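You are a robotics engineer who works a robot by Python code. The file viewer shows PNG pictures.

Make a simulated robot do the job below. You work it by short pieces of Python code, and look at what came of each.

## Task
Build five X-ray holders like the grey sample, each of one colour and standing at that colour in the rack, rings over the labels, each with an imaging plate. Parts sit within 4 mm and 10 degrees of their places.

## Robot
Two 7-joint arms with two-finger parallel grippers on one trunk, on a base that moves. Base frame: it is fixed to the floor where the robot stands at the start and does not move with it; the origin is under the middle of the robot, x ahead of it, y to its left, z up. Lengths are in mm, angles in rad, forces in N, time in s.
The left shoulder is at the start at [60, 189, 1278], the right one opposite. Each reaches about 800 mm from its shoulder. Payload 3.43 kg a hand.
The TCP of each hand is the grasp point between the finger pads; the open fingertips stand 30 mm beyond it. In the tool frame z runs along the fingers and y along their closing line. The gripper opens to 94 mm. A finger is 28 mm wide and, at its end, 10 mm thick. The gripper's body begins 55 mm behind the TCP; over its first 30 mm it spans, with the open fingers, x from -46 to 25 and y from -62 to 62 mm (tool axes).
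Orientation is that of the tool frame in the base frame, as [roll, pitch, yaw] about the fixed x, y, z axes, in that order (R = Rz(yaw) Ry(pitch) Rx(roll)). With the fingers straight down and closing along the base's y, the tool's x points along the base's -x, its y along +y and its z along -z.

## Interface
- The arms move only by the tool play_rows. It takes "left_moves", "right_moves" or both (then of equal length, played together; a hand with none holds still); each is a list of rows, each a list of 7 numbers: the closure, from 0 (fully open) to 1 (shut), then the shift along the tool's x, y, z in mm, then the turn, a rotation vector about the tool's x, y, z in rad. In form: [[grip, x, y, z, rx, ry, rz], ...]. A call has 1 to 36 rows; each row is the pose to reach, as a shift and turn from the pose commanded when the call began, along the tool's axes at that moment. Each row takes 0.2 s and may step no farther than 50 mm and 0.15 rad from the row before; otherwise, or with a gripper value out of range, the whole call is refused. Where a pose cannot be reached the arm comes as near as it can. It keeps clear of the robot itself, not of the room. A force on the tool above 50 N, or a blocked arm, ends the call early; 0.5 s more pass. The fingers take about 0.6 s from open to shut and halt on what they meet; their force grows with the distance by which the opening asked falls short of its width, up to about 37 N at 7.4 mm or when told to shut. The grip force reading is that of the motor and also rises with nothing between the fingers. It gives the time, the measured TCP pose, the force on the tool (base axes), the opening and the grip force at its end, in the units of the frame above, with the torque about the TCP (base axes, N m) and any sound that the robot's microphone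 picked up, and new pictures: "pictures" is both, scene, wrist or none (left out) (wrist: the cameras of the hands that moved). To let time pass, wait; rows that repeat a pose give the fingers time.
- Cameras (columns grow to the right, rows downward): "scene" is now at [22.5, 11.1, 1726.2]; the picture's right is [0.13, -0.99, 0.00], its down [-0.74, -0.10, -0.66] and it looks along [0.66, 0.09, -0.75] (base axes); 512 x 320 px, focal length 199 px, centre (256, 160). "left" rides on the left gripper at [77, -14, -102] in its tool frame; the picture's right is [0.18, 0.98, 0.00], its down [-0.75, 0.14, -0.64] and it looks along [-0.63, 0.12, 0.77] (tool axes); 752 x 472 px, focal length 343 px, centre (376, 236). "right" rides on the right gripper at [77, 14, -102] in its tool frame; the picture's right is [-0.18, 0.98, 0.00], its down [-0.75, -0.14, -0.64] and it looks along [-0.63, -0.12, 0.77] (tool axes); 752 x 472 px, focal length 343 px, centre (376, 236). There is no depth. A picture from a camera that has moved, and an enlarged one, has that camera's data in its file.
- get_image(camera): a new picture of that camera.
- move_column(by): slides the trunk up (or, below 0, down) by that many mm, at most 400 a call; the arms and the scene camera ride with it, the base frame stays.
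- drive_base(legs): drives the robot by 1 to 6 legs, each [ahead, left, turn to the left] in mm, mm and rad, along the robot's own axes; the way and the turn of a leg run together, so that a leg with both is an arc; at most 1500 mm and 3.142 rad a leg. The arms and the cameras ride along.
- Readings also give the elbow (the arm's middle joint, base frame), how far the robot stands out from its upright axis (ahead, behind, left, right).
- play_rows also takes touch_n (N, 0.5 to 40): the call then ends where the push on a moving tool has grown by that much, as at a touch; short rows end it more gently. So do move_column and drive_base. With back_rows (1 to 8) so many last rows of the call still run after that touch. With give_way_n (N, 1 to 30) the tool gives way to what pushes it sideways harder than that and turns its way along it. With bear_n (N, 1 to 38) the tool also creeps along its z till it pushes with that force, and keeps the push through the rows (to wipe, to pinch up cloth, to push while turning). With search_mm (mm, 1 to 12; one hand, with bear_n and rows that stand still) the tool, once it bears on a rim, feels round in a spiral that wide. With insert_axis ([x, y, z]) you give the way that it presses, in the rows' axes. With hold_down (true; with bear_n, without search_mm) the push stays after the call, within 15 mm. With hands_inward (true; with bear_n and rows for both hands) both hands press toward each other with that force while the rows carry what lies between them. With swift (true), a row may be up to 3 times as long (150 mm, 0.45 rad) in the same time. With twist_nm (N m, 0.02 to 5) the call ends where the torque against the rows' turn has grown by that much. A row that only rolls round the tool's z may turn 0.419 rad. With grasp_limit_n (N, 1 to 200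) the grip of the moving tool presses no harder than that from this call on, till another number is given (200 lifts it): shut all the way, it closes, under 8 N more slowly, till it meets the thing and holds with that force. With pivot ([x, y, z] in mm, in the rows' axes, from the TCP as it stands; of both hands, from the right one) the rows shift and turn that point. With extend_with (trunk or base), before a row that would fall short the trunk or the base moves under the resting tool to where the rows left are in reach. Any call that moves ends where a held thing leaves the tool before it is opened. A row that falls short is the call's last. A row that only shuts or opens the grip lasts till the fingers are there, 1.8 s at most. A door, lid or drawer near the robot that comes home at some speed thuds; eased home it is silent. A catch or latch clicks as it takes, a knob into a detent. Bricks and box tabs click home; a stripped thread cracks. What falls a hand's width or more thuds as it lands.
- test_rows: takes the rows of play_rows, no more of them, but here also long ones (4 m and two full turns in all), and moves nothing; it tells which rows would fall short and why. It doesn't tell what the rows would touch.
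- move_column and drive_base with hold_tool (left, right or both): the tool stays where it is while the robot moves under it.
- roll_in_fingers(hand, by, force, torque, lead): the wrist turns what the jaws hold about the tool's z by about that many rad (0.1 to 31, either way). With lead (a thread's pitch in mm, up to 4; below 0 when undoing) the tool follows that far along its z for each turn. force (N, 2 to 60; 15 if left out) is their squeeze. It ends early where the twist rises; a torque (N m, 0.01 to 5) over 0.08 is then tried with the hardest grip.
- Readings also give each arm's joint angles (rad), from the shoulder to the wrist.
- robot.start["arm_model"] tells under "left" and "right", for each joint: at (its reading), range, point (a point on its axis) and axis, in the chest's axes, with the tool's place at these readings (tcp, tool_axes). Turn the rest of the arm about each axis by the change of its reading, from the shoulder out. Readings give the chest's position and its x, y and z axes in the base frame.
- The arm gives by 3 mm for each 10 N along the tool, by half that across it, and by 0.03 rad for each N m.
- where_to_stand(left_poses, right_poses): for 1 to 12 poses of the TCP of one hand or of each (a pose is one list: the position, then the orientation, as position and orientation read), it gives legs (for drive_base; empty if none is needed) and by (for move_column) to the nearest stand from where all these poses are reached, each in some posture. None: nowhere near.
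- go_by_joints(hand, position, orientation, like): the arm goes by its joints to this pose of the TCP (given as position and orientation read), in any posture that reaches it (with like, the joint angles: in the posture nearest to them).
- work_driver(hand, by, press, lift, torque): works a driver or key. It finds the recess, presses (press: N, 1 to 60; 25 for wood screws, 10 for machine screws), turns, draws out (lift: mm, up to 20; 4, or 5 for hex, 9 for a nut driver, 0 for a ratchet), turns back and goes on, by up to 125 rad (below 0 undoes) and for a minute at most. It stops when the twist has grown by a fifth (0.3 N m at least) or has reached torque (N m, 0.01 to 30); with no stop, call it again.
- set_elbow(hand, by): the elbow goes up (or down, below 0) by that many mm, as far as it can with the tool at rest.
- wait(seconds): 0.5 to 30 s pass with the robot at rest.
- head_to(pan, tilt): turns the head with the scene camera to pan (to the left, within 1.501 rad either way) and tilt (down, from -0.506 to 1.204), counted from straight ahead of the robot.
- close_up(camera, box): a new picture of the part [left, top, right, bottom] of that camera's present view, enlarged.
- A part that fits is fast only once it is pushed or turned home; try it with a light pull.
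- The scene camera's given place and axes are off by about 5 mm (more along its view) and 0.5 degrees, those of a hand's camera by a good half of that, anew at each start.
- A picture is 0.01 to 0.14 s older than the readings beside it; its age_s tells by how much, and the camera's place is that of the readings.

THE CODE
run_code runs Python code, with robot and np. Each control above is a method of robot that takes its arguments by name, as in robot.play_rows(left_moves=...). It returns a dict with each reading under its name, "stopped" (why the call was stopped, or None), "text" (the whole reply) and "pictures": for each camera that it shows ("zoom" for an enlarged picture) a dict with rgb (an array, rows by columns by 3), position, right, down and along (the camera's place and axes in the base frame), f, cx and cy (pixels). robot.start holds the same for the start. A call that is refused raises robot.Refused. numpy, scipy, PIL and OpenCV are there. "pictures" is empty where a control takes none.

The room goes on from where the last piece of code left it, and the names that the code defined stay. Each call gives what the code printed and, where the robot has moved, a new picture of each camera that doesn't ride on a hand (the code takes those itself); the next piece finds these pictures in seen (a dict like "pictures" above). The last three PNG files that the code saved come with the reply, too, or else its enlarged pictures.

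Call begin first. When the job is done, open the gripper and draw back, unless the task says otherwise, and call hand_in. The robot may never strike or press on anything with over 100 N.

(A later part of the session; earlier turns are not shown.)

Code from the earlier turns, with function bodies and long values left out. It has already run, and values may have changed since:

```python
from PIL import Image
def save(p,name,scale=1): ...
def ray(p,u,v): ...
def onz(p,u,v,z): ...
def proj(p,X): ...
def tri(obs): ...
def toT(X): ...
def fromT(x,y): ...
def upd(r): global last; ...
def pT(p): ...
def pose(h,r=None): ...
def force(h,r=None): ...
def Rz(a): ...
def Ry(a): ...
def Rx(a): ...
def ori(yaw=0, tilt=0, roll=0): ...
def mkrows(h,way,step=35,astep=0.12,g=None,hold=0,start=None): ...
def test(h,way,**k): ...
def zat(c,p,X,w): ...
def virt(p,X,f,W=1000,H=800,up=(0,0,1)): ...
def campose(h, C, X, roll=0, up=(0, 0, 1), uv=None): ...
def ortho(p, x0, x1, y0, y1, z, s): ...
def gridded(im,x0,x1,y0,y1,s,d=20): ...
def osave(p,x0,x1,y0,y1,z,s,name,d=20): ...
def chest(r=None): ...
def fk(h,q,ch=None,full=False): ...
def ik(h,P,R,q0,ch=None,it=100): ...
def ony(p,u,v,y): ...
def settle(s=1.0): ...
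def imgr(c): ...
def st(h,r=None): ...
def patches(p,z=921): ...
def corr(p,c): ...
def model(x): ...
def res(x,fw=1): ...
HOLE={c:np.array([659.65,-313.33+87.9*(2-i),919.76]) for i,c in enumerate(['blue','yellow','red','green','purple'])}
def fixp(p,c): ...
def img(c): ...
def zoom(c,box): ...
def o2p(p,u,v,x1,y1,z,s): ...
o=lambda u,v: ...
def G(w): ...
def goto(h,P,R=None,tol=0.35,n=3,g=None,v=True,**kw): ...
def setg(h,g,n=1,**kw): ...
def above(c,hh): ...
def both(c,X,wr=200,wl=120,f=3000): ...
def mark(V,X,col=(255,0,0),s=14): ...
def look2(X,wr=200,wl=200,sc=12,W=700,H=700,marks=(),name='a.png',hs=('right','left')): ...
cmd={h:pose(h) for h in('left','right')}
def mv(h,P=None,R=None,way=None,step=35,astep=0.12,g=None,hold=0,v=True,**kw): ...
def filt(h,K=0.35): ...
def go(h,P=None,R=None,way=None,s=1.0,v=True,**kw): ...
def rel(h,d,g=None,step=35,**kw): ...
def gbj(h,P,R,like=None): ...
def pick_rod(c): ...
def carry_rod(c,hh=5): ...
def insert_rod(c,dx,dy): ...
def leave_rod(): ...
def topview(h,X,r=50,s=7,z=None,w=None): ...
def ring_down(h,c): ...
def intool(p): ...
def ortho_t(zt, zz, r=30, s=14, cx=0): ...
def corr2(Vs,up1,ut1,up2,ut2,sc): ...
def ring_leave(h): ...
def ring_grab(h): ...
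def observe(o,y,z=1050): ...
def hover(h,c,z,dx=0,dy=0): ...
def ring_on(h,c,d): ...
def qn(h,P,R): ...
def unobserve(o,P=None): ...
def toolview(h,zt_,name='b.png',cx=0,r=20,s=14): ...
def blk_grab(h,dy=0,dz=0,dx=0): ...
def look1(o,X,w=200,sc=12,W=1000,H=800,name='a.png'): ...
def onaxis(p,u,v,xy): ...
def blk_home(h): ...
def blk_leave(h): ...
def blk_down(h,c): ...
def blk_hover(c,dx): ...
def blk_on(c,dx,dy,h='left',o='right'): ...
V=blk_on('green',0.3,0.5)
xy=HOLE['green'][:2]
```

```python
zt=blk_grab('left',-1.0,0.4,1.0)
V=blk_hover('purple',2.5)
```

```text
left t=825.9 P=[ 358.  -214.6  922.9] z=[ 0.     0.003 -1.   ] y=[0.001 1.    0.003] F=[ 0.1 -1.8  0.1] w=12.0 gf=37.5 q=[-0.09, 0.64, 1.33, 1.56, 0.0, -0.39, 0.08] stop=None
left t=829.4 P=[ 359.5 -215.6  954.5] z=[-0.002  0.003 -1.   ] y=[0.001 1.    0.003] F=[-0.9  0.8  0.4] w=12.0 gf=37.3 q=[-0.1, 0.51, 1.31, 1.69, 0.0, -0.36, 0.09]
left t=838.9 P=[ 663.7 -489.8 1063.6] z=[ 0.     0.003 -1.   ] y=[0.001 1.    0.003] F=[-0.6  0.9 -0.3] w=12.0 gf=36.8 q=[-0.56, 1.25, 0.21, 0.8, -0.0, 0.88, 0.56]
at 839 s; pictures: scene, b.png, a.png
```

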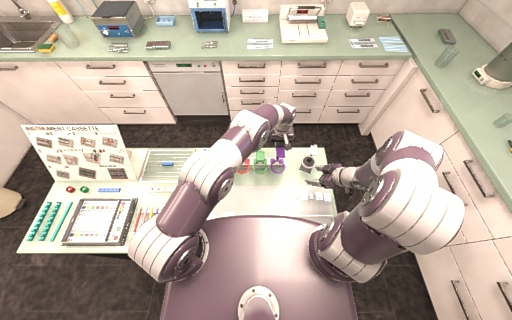

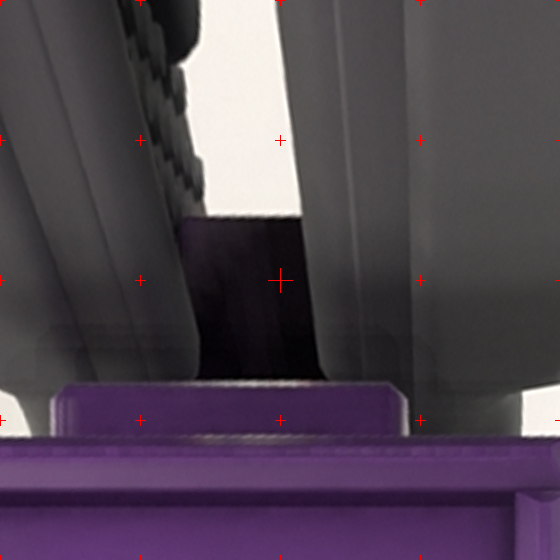

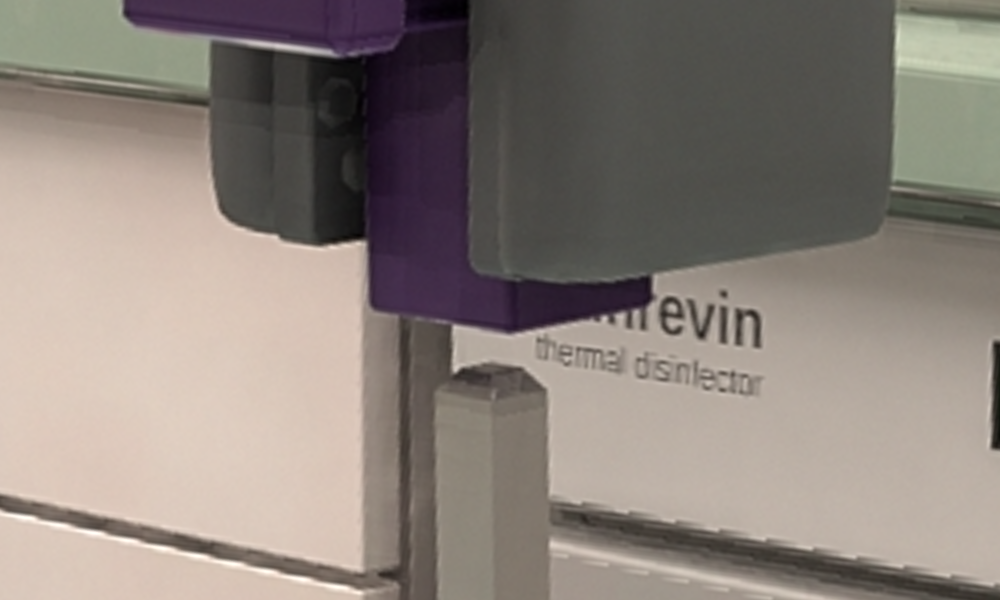

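```python
V=blk_on('purple',-1.0,0.6)
```

```text
left t=844.9 P=[ 662.5 -488.2 1036.1] z=[-0.002  0.002 -1.   ] y=[0.    1.    0.002] F=[0.4 0.  1.6] w=12.0 gf=37.3 q=[-0.56, 1.32, 0.2, 0.75, -0.0, 0.87, 0.56]
  | stopped in row 22 (left hand): the force on the tool changed by as much as was asked; the commanded pose now lies on the row's line, as far along as the tool got
left t=846.3 P=[ 662.5 -489.3 1037.3] z=[ 0.001 -0.001 -1.   ] y=[ 0.001  1.    -0.001] F=[0.3 0.4 8.8] w=12.0 gf=36.6 q=[-0.56, 1.33, 0.2, 0.74, -0.0, 0.87, 0.56]
left t=847.2 P=[ 663.4 -488.  1037. ] z=[-0.001  0.003 -1.   ] y=[0.    1.    0.003] F=[ 0.8 -0.   2.4] w=12.0 gf=36.0 q=[-0.56, 1.32, 0.2, 0.75, -0.0, 0.86, 0.56]
at 847 s; pictures: scene, a.png
```

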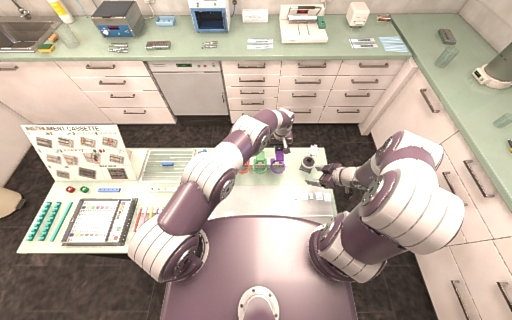

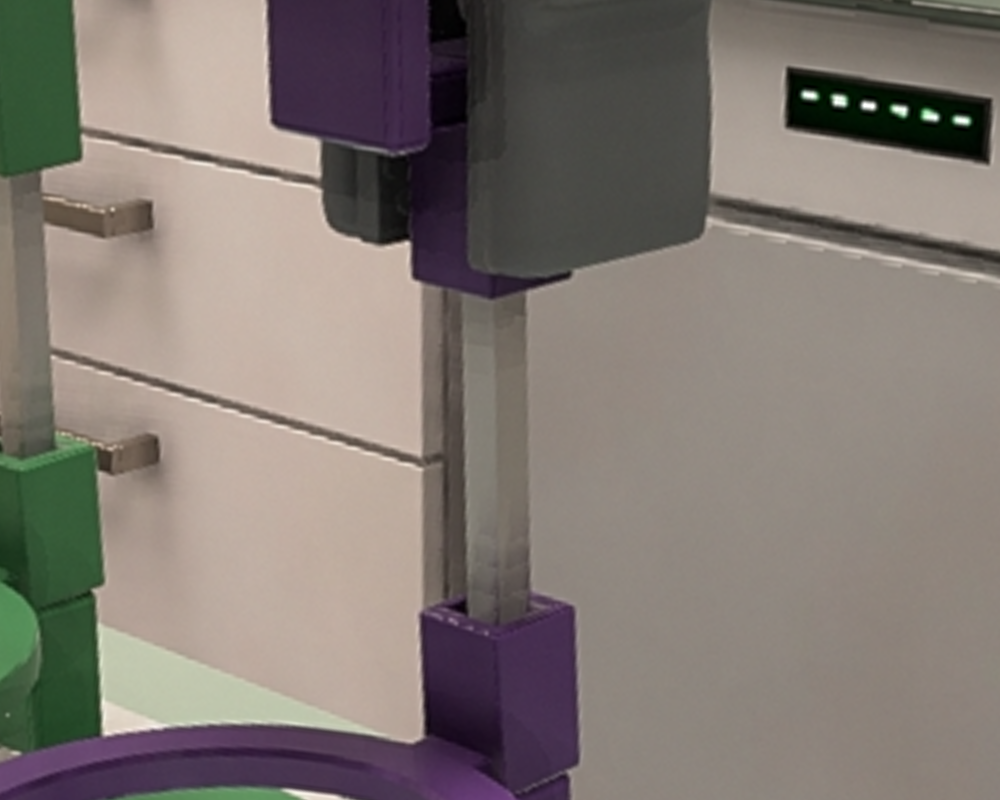

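```python
xy=HOLE['purple'][:2]; print(onaxis(V,492,277,xy)-onaxis(V,498,609,xy))
setg('left',G(30),n=2)
P,R=cmd['left']; print(test('left',[([P[0]+1,P[1],1108],R),([530,P[1],1110],R)]))
r=mv('left',[P[0]+1,P[1],1108],R,step=10)
assert pose('left')[0][2]>1100
go('left',way=[([540,P[1],1112],R),([510,-200,1100],ori(0,0))])
mv('right',[490,-680,1085],ori(35,12),v=False)
P=np.array([480,-670,1100.]); gbj('right',P,ori(0,0),qn('right',P,ori(0,0))); settle(); filt('right')
go('right',[495,-665,1000],ori(0,-25))
A=img('right'); PZ=zat('right',A,[475,-650,893],400); osave(PZ,440,515,-760,-555,893.5,7,'a.png',10)
```

```text
38.59154938706274
left t=848.0 P=[ 661.8 -489.3 1036.1] z=[-0.002  0.004 -1.   ] y=[0.    1.    0.004] F=[-0.5 -0.4  0.2] w=30.5 gf=0.0 q=[-0.56, 1.32, 0.21, 0.75, -0.0, 0.86, 0.56] stop=None
every row is in reach
left t=850.1 P=[ 662.4 -487.9 1108.2] z=[-0.002  0.004 -1.   ] y=[0.    1.    0.004] F=[-1.4 -0.1 -0.1] w=30.5 gf=0.3 q=[-0.56, 1.13, 0.22, 0.87, -0.0, 0.92, 0.56]
left t=854.2 P=[ 511.1 -200.4 1101.9] z=[-0.006  0.002 -1.   ] y=[0.002 1.    0.002] F=[ 0.1 -0.5 -0.2] w=30.5 gf=0.2 q=[-0.0, 0.39, 0.73, 1.8, -0.0, 0.22, 0.0]
right t=858.5 P=[ 481.  -669.3 1100.9] z=[ 0.     0.001 -1.   ] y=[0.001 1.    0.001] F=[-0.5 -0.7 -0.1] w=69.8 gf=0.1 q=[0.32, 0.83, -0.04, 2.35, 0.33, 0.0, -0.65] stop=None [0.325, 0.827, -0.044, 2.351, 0.33, 0.005, -0.648]
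right t=862.3 P=[ 496.  -665.3  999.4] z=[-0.424 -0.001 -0.906] y=[ 0.002  1.    -0.001] F=[-0.3  0.1  0.6] w=69.8 gf=0.1 q=[0.23, 1.27, -0.06, 1.78, -0.18, 0.59, -0.06]
at 862 s; pictures: scene, a.png
```

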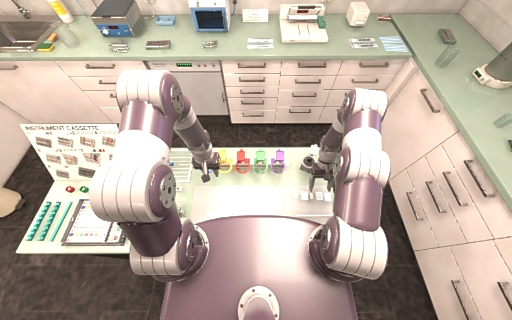

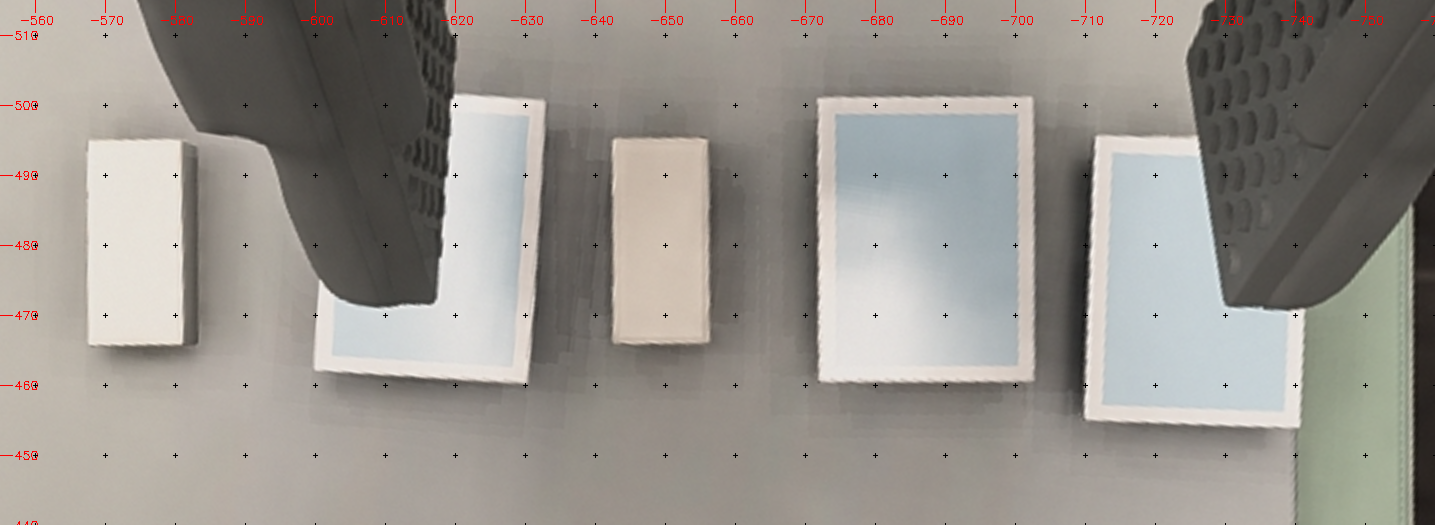

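```python
go('right',[480,-700,1090],ori(0,-15))
ims=[];TV={}
for c in('blue','yellow','red'):
    y=HOLE[c][1]; go('left',[610,y+12,1125],ori(0,0),g=0)
    TV[c],im=topview('left',np.array([615,y,1053.]),r=35,s=7); ims.append(im)
Image.fromarray(np.hstack(ims)).save('a.png')
mv('left',[500,-215,1110],ori(0,0),v=False)
go('left',[410,-205,1000],ori(0,-25))
A=img('left'); ims=[]
for X in([388,-172,886.],[390,-260,886.]):
    ims.append(topview('left',np.array(X),r=35,s=9)[1])
Image.fromarray(np.hstack(ims)).save('b.png')
```

```text
right t=864.6 P=[ 482.9 -701.9 1088.7] z=[-0.257  0.002 -0.966] y=[-0.     1.     0.003] F=[ 0.4 -0.5  0.3] w=69.8 gf=0.0 q=[0.36, 0.92, -0.04, 2.08, -0.21, 0.43, -0.15]
left t=867.5 P=[ 607.6 -128.5 1123. ] z=[ 0.     0.002 -1.   ] y=[0.    1.    0.002] F=[ 0.4 -0.8  0. ] w=94.2 gf=0.1 q=[0.17, 0.6, 0.52, 1.5, 0.0, 0.52, -0.18]
left t=869.9 P=[ 608.5 -212.4 1128. ] z=[ 0.     0.003 -1.   ] y=[0.001 1.    0.003] F=[-0.9  0.8  0.3] w=94.2 gf=0.0 q=[-0.03, 0.57, 0.53, 1.52, -0.0, 0.52, 0.03]
left t=872.1 P=[ 611.9 -299.8 1126. ] z=[ 0.002 -0.001 -1.   ] y=[-0.001  1.    -0.001] F=[ 1.3  0.8 -0.3] w=94.2 gf=0.0 q=[-0.24, 0.62, 0.51, 1.47, 0.0, 0.55, 0.23]
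left t=876.2 P=[ 409.1 -203.2 1002.9] z=[-0.427 -0.001 -0.904] y=[ 0.001  1.    -0.001] F=[-0.   0.9  0. ] w=94.2 gf=0.0 q=[-0.01, 0.78, 0.77, 1.63, 0.01, 0.4, -0.01]
at 876 s; pictures: scene, a.png, b.png
```

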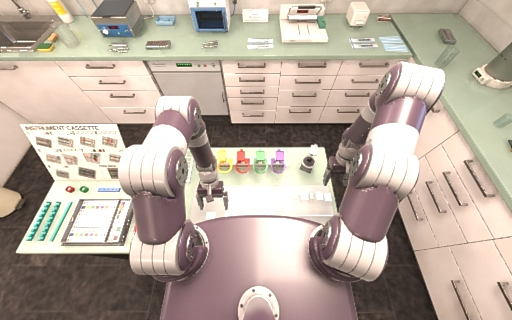

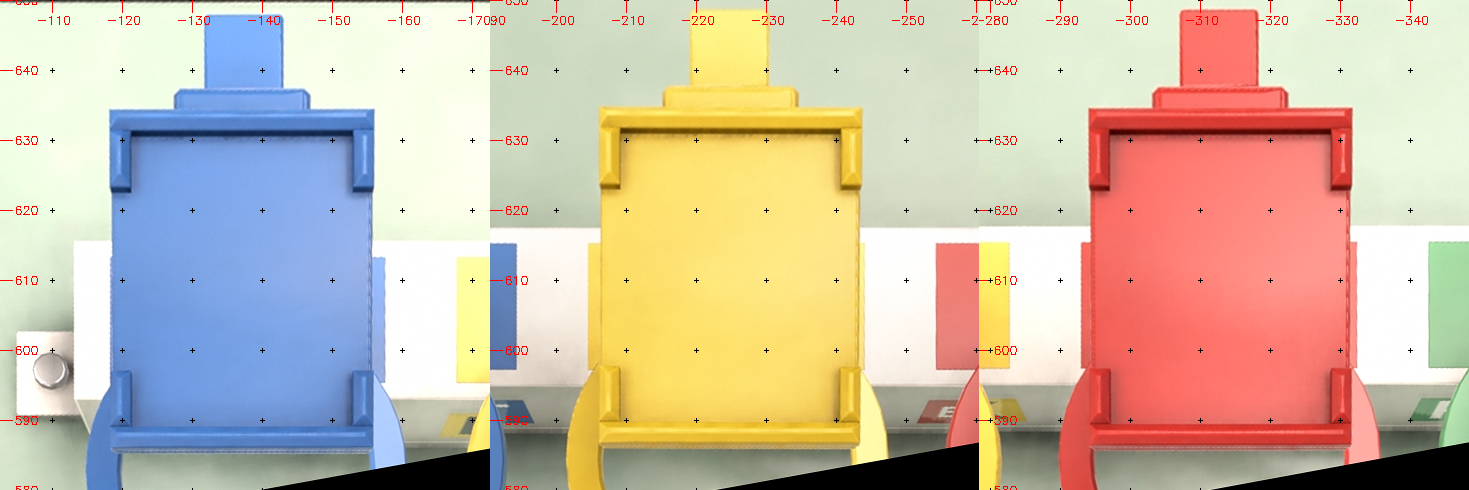

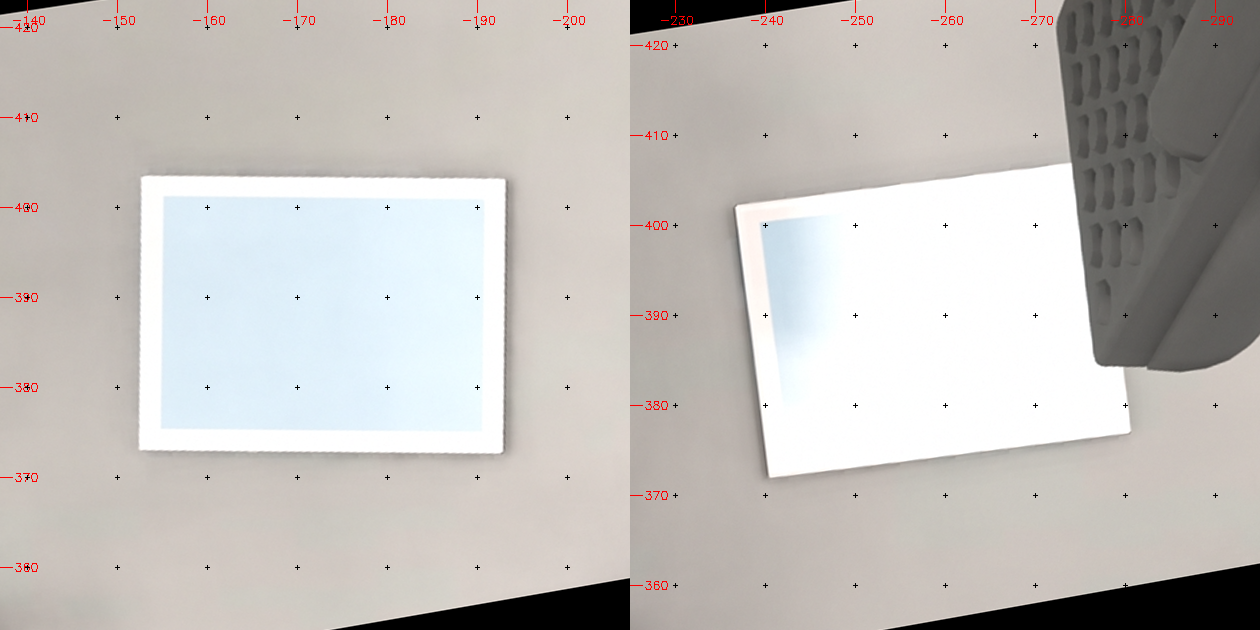

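```python
PL={'P1':(388.1,-172.8,-90.4),'P2':(389.6,-258.7,-82.9)}
def plate_down(h,k,w=40,ztouch=915):
    x,y,a=PL[k]; R=ori(a,0)
    go(h,[x,y,985],R,g=G(w),v=False)
    go(h,[x,y,ztouch+15],R,s=0.8,step=15)
    r=mv(h,[x,y,ztouch-5],R,step=1.5,touch_n=3)
    settle(0.8); print(st(h))
    return toolview(h,29.3,r=30,s=12)
mv('left',[430,-200,1010],ori(0,0),v=False)
zt=plate_down('left','P1')
```

```text
left t=883.7 P=[ 388.5 -174.6  929.2] z=[-0.003 -0.004 -1.   ] y=[ 1.    -0.009 -0.003] F=[-0.4 -0.  -0.1] w=40.2 gf=0.1 q=[0.15, 0.83, 1.08, 1.61, -0.01, -0.37, -1.72]
left t=886.8 P=[ 389.3 -172.8  914.6] z=[-0.003 -0.004 -1.   ] y=[ 1.    -0.009 -0.003] F=[ 0.2  0.2 -0.4] w=40.2 gf=0.0 q=[0.15, 0.89, 1.08, 1.55, -0.01, -0.37, -1.72]
  | stopped in row 13 (left hand): the force on the tool changed by as much as was asked; the commanded pose now lies on the row's line, as far along as the tool got
left t=887.6 P=[ 388.4 -172.1  915. ] z=[-0.003 -0.004 -1.   ] y=[ 1.    -0.009 -0.003] F=[-0.3 -0.4  1. ] w=40.2 gf=0.2 q=[0.15, 0.89, 1.08, 1.55, -0.01, -0.37, -1.73] stop=None
at 888 s; pictures: scene, b.png
```

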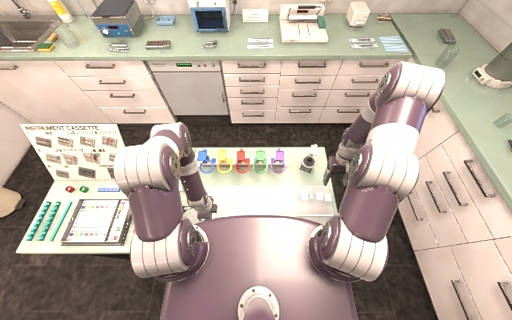

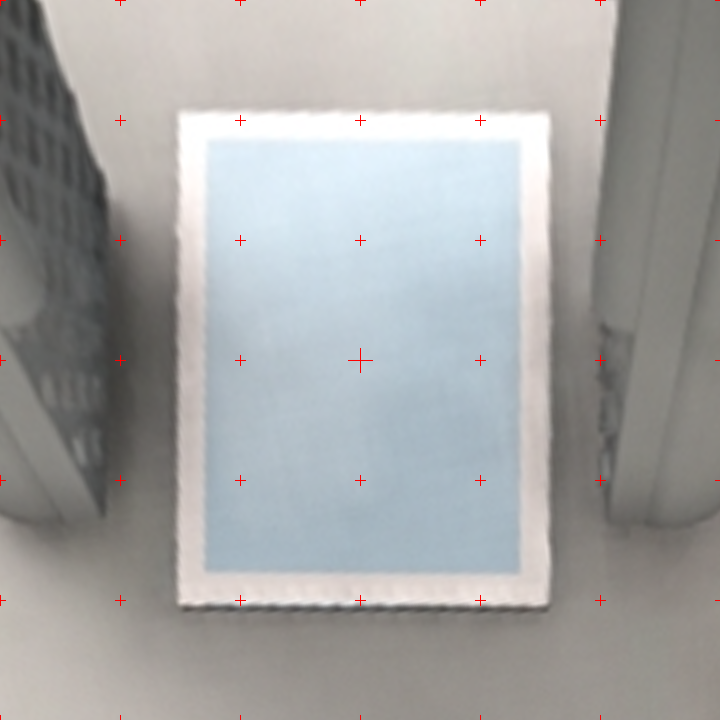

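```python
rel('left',[0,0,-0.5],hold=2)
setg('left',1.0,n=6,grasp_limit_n=10)
zt=toolview('left',29.3,r=30,s=10,name='a.png')
rel('left',[0,0,20],step=2,hold=2)
zt=toolview('left',29.3,r=30,s=10)
```

```text
left t=889.1 P=[ 389.  -172.8  914.5] z=[-0.002 -0.002 -1.   ] y=[ 1.    -0.007 -0.002] F=[-0.1  0.8  1.4] w=40.2 gf=0.1 q=[0.15, 0.89, 1.08, 1.55, -0.0, -0.37, -1.73]
left t=891.0 P=[ 389.6 -174.5  913.7] z=[-0.001  0.002 -1.   ] y=[ 1.    -0.002 -0.001] F=[-0.3  0.1  2.1] w=30.4 gf=9.0 q=[0.14, 0.89, 1.08, 1.55, 0.0, -0.38, -1.72] stop=None
left t=893.5 P=[ 389.2 -173.8  933.3] z=[-0.002  0.002 -1.   ] y=[ 1.    -0.006 -0.002] F=[ 0.7 -0.5  0.8] w=30.6 gf=8.8 q=[0.14, 0.81, 1.08, 1.62, 0.0, -0.37, -1.73]
at 894 s; pictures: scene, a.png, b.png
```

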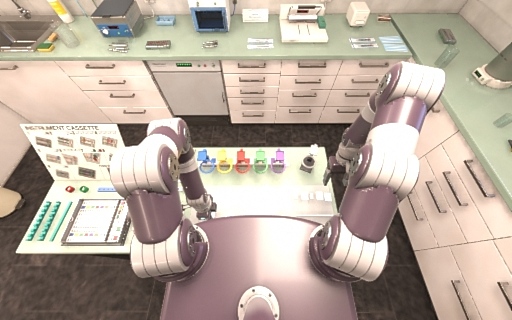

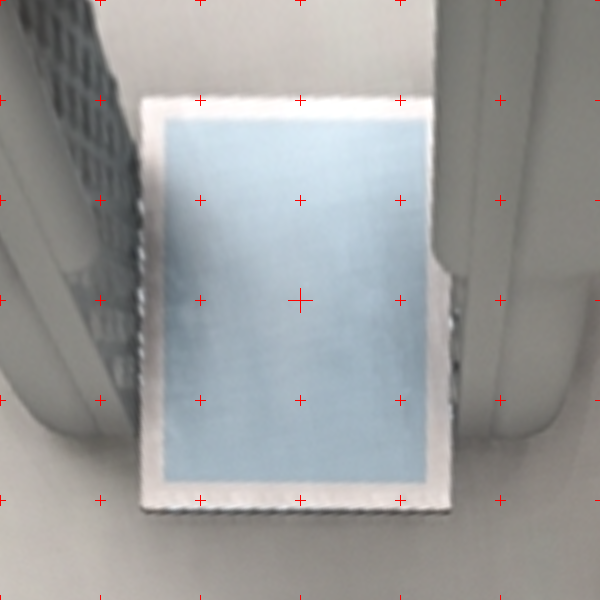

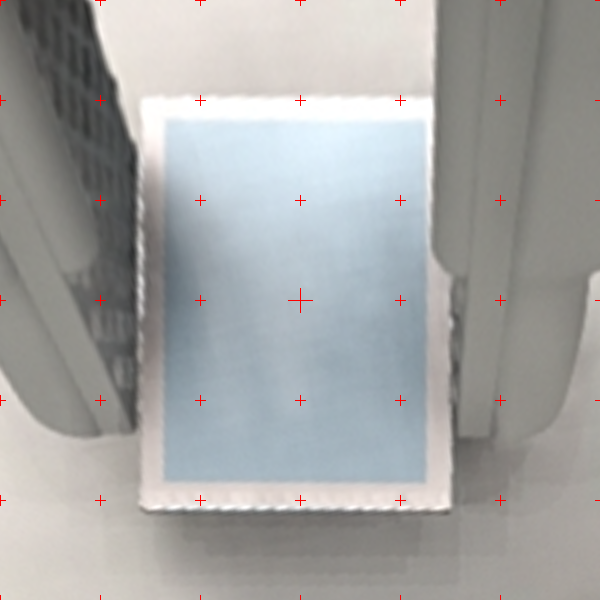

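```python
def plate_carry(h,c,yaw=0,dx=0,dy=0,z=1094):
    y=HOLE[c][1]; P,R=cmd[h]
    go(h,way=[([P[0],P[1],990],R),([500,P[1],1030],ori(yaw,0))],step=20,astep=0.08,v=False,s=0.5)
    go(h,way=[([520,y,1110],ori(yaw,0)),([610.3+dx,y+dy,1110],ori(yaw,0))],step=20,v=False)
    go(h,[610.3+dx,y+dy,z],ori(yaw,0),step=4)
plate_carry('left','blue')
zt=toolview('left',pose('left')[0][2]-1053,r=35,s=12)
way=[([500,-560,1110],ori(30,0)),([500,-330,1110],ori(60,25)),([520,-280,1085],ori(62,45))]
print(test('right',way))
```

```text
left t=904.7 P=[ 610.8 -137.9 1092.6] z=[-0.001  0.002 -1.   ] y=[0.002 1.    0.002] F=[0.3 0.4 0. ] w=30.6 gf=8.4 q=[0.15, 0.87, 0.17, 1.7, 0.0, 0.4, -0.16]
every row is in reach
at 905 s; pictures: scene, b.png
```

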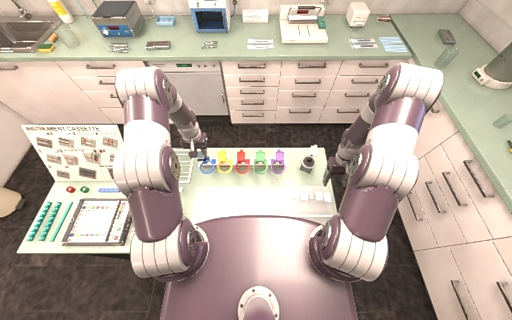

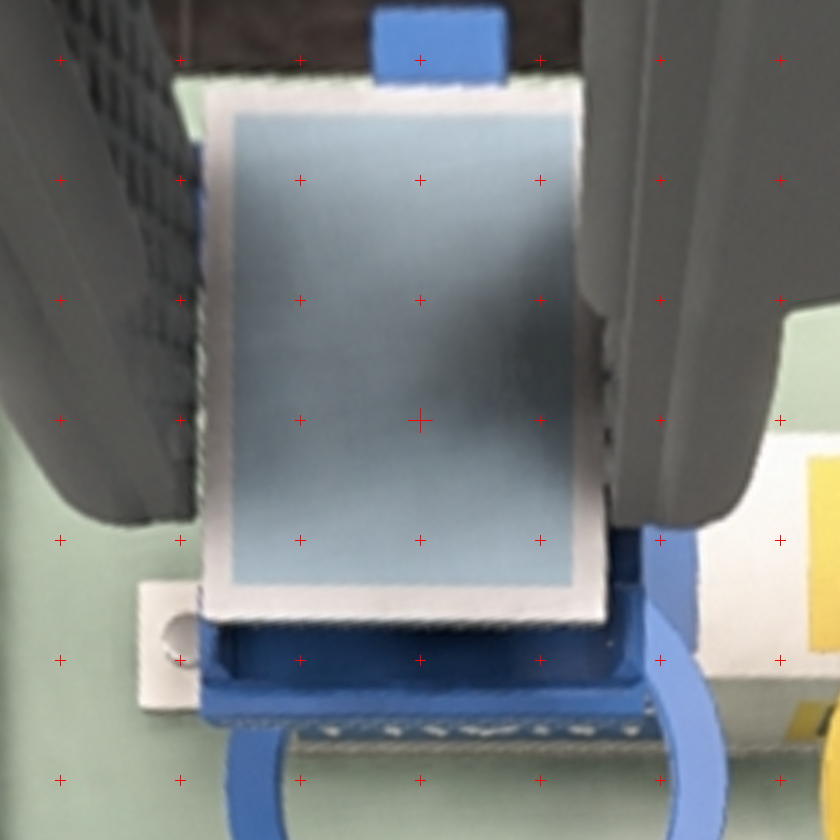

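```python
go('right',way=way,g=G(70))
r=rel('left',[-0.4,-0.4,-16],step=1,touch_n=1.8); settle(0.8); print(st('left'))
V=look1('right',np.array([610,HOLE['blue'][1],1055]),w=150,sc=16,W=1200,H=600)
zt=toolview('left',31,r=35,s=12)
```

```text
right t=910.0 P=[ 519.7 -282.2 1085.2] z=[ 0.334  0.623 -0.707] y=[-0.882  0.472 -0.001] F=[-0.3  0.3  0.2] w=69.8 gf=0.0 q=[-0.59, 0.12, 1.62, 1.03, 2.36, 0.49, -2.78]
left t=913.4 P=[ 609.8 -137.8 1082.4] z=[-0.001 -0.001 -1.   ] y=[ 0.002  1.    -0.001] F=[-0.6  0.   1.1] w=30.6 gf=8.3 q=[0.15, 0.93, 0.08, 1.76, 0.0, 0.38, -0.16]
  | stopped in row 14 (left hand): the force on the tool changed by as much as was asked; the commanded pose now lies on the row's line, as far along as the tool got
left t=914.2 P=[ 610.8 -136.2 1082.1] z=[-0.001 -0.001 -1.   ] y=[ 0.002  1.    -0.001] F=[ 0.4 -0.5  0.2] w=30.6 gf=8.6 q=[0.15, 0.93, 0.08, 1.75, 0.0, 0.38, -0.16] stop=None
at 914 s; pictures: scene, a.png, b.png
```

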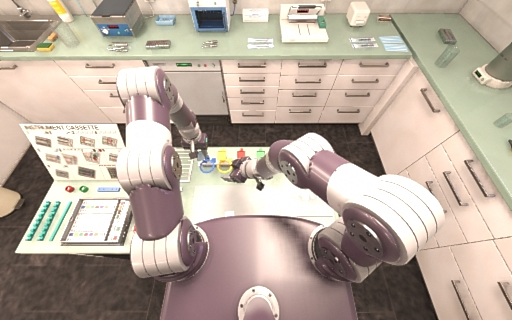

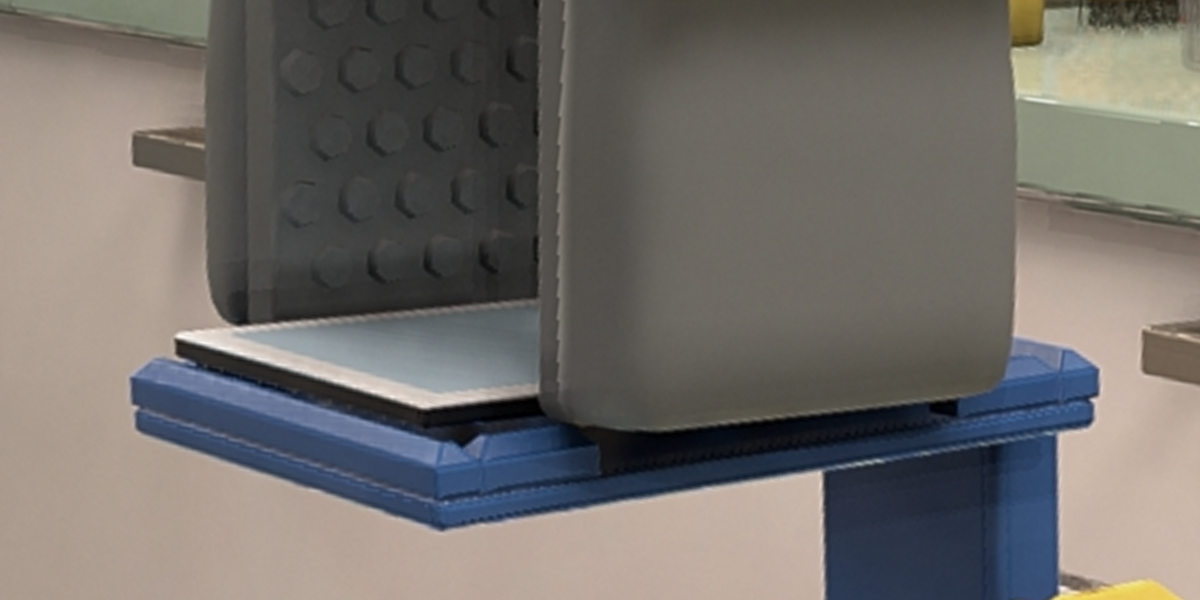

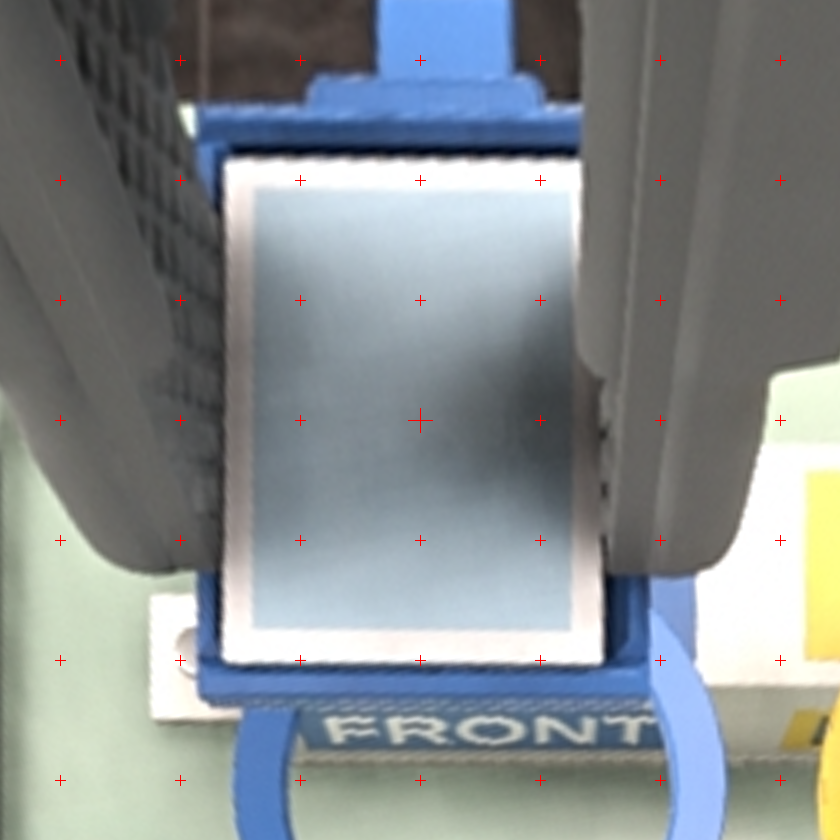

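```python
rel('left',[0,0,2],v=False); rel('left',[1.6,-0.7,0],v=False); settle(0.5)
r=rel('left',[0,0,-5],step=0.7,touch_n=1.8); settle(0.8); print(st('left'))
V=look1('right',np.array([610,HOLE['blue'][1],1055]),w=150,sc=16,W=1200,H=600)
zt=toolview('left',30,r=35,s=12)
```

```text
left t=917.9 P=[ 611.7 -138.5 1082.8] z=[-0.001 -0.001 -1.   ] y=[ 0.002  1.    -0.001] F=[0.4 0.2 0.9] w=30.6 gf=8.4 q=[0.14, 0.93, 0.08, 1.75, 0.0, 0.39, -0.15]
  | stopped in row 6 (left hand): the force on the tool changed by as much as was asked; the commanded pose now lies on the row's line, as far along as the tool got
left t=918.7 P=[ 611.6 -138.4 1082.8] z=[-0.001 -0.001 -1.   ] y=[ 0.002  1.    -0.001] F=[-0.7 -0.5  0.9] w=30.6 gf=8.7 q=[0.14, 0.93, 0.08, 1.75, 0.0, 0.39, -0.15] stop=None
at 919 s; pictures: scene, a.png, b.png
```

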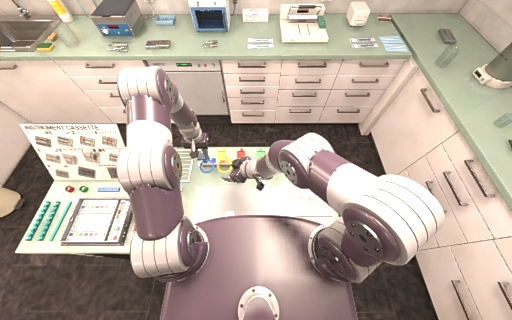

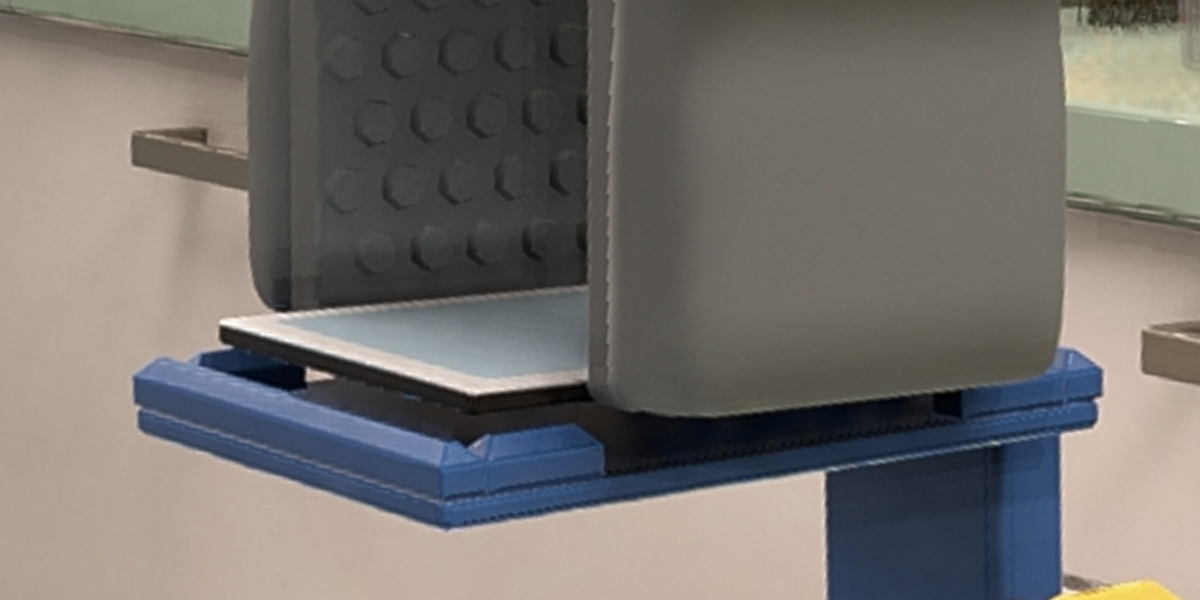

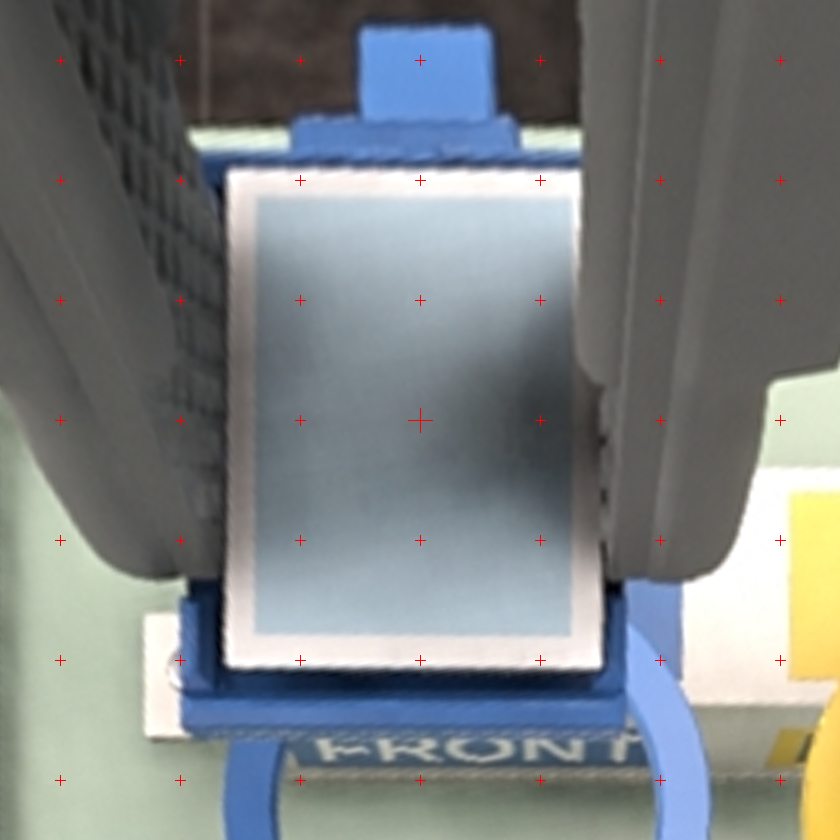

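```python
rel('left',[-0.5,0.6,0.7],v=False); settle(0.5)
r=rel('left',[0,0,-3],step=0.7,touch_n=1.8); settle(0.8); print(st('left'))
V=look1('right',np.array([610,HOLE['blue'][1],1055]),w=150,sc=16,W=1200,H=600)
zt=toolview('left',30,r=35,s=12)
```

```text
left t=920.8 P=[ 612.1 -139.1 1083.8] z=[-0.001 -0.002 -1.   ] y=[ 0.002  1.    -0.002] F=[0.4 0.2 2.2] w=30.6 gf=8.4 q=[0.14, 0.93, 0.08, 1.75, 0.0, 0.39, -0.15]
  | stopped in row 3 (left hand): the force on the tool changed by as much as was asked; the commanded pose now lies on the row's line, as far along as the tool got
left t=921.6 P=[ 612.1 -139.1 1083.8] z=[-0.001 -0.002 -1.   ] y=[ 0.002  1.    -0.002] F=[0.  0.  0.6] w=30.6 gf=8.5 q=[0.14, 0.93, 0.08, 1.75, 0.0, 0.39, -0.16] stop=None
at 922 s; pictures: scene, a.png, b.png
```

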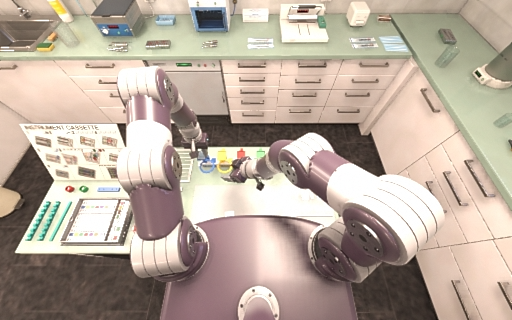

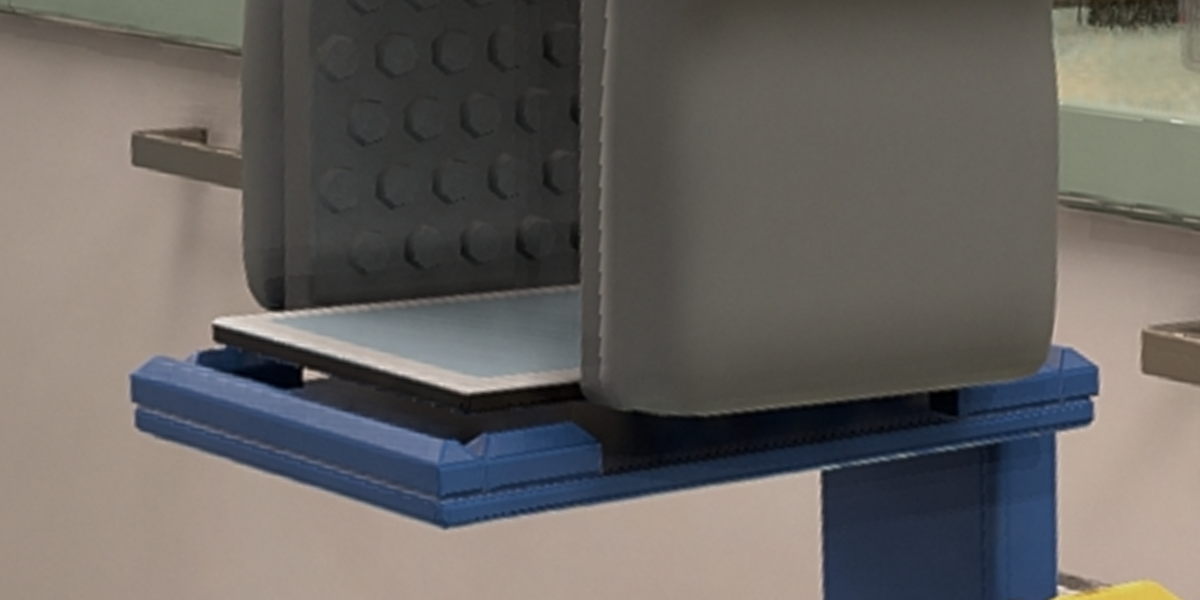

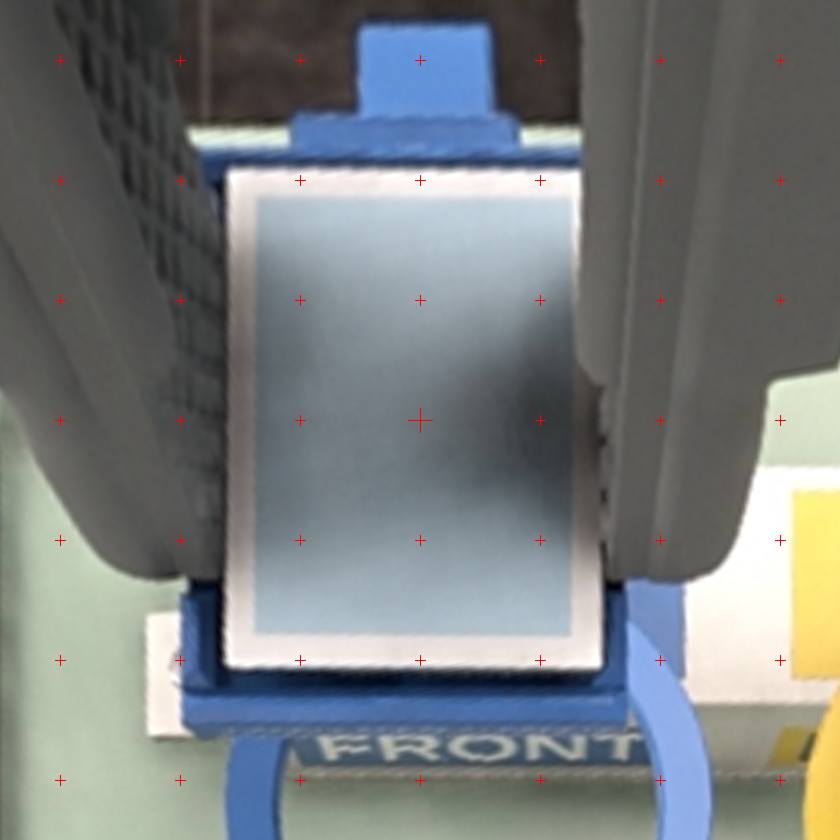

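```python
rel('left',[-0.5,0.5,0.5],v=False); settle(0.5)
r=rel('left',[0,0,-3],step=0.7,touch_n=1.8); settle(0.8)
zt=toolview('left',30,r=35,s=9,name='c.png')
setg('left',G(36),n=3); settle(0.5)
rel('left',[0,0,12],step=2); settle(0.6)
V=look1('right',np.array([610,HOLE['blue'][1],1055]),w=150,sc=16,W=1200,H=600)
zt=toolview('left',43,r=35,s=12)
```

```text
left t=924.0 P=[ 612.2 -139.1 1083.7] z=[-0.    -0.002 -1.   ] y=[ 0.001  1.    -0.002] F=[-0.1  1.1 -0.2] w=30.6 gf=8.7 q=[0.14, 0.93, 0.08, 1.75, 0.0, 0.39, -0.16]
  | stopped in row 4 (left hand): the force on the tool changed by as much as was asked; the commanded pose now lies on the row's line, as far along as the tool got
left t=925.5 P=[ 611.8 -138.6 1083.7] z=[-0.    -0.002 -1.   ] y=[ 0.001  1.    -0.002] F=[-0.2 -0.2 -0.3] w=36.4 gf=0.1 q=[0.14, 0.93, 0.08, 1.75, 0.0, 0.39, -0.16] stop=None
left t=927.5 P=[ 609.  -136.9 1094.8] z=[-0.    -0.002 -1.   ] y=[ 0.003  1.    -0.002] F=[-0.1 -0.2  0.9] w=36.4 gf=0.0 q=[0.15, 0.89, 0.08, 1.77, 0.0, 0.4, -0.16]
at 928 s; pictures: scene, c.png, a.png, b.png
```

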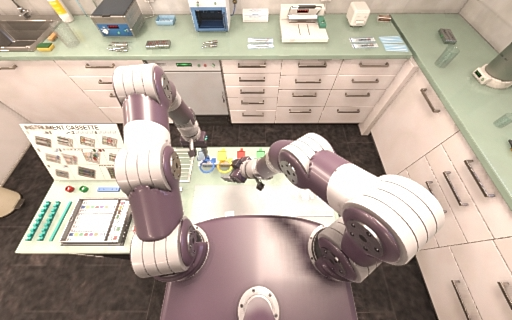

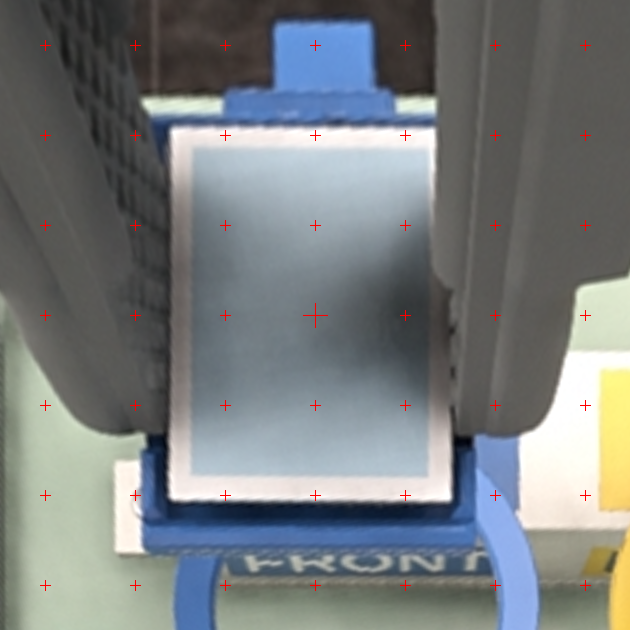

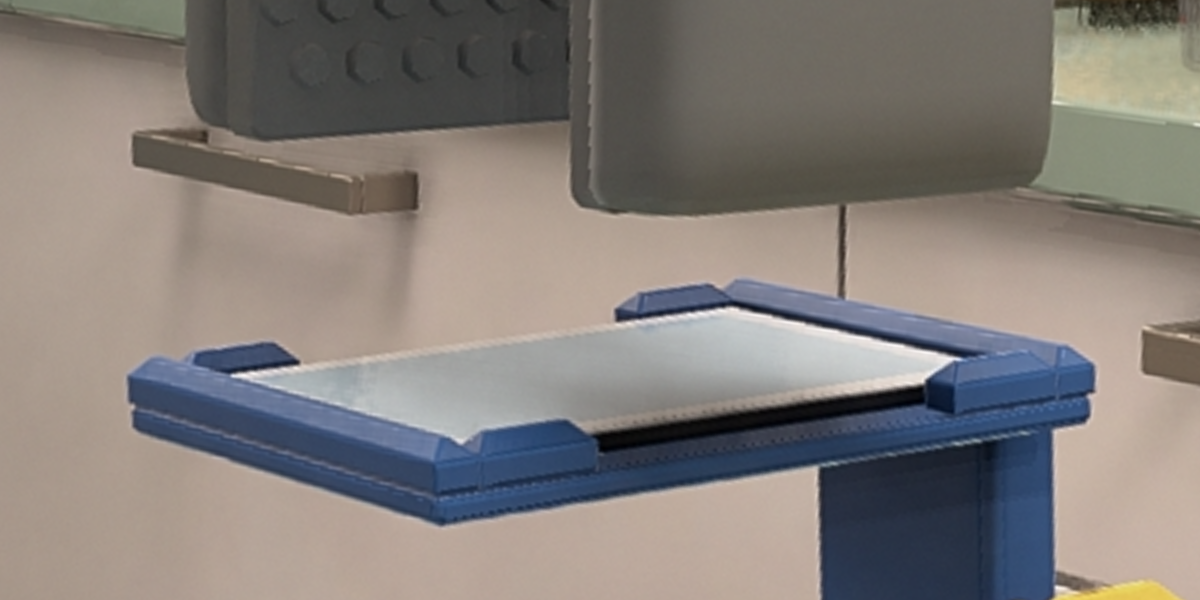

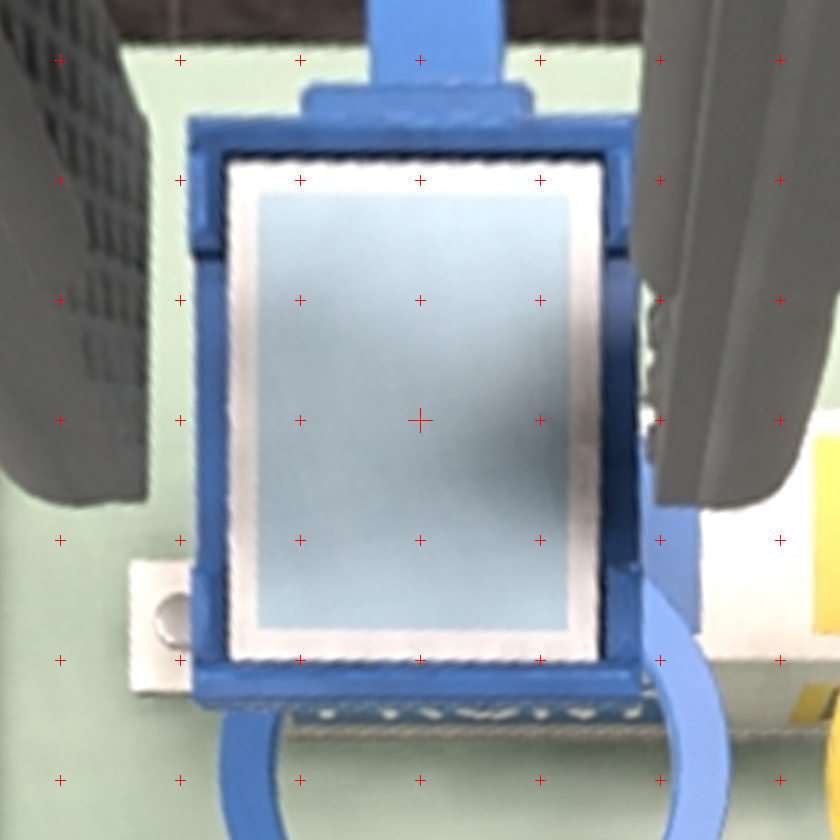

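```python
go('right',[515,-450,1085],ori(62,45))
go('left',way=[([610,-137,1112],ori(0,0)),([500,-160,1110],ori(0,0)),([430,-200,1020],ori(0,0))])
zt=plate_down('left','P2')
```

```text
filt: big gap [-1.278 -7.764 -1.5  ]
right t=930.7 P=[ 513.7 -457.8 1083.5] z=[ 0.332  0.624 -0.707] y=[-0.883  0.469 -0.   ] F=[ 0.  -0.2  0.7] w=69.8 gf=0.1 q=[0.03, 0.03, 1.66, 1.26, 1.85, 0.72, -2.89]
left t=934.0 P=[ 430.6 -201.  1018.5] z=[ 0.001 -0.002 -1.   ] y=[ 0.     1.    -0.002] F=[-0.5  0.2 -0.6] w=36.4 gf=0.0 q=[-0.01, 0.86, 0.47, 2.14, -0.0, -0.33, 0.0]
left t=940.5 P=[ 389.5 -259.3  929.2] z=[ 0.002  0.001 -1.   ] y=[0.993 0.119 0.003] F=[-0.2 -0.5  1.1] w=40.6 gf=0.1 q=[-0.31, 1.14, 0.6, 1.9, 0.01, -0.5, -1.16]
left t=943.6 P=[ 388.6 -260.   914. ] z=[ 0.     0.001 -1.   ] y=[0.993 0.119 0.001] F=[-0.3  0.1  0. ] w=40.6 gf=0.0 q=[-0.31, 1.19, 0.6, 1.85, 0.01, -0.5, -1.15]
  | stopped in row 13 (left hand): the force on the tool changed by as much as was asked; the commanded pose now lies on the row's line, as far along as the tool got
left t=944.4 P=[ 388.6 -260.   914. ] z=[ 0.002  0.001 -1.   ] y=[0.993 0.119 0.003] F=[-0.9  0.1  1.1] w=40.6 gf=0.0 q=[-0.31, 1.19, 0.6, 1.85, 0.01, -0.5, -1.15] stop=None
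at 944 s; pictures: scene, b.png
```

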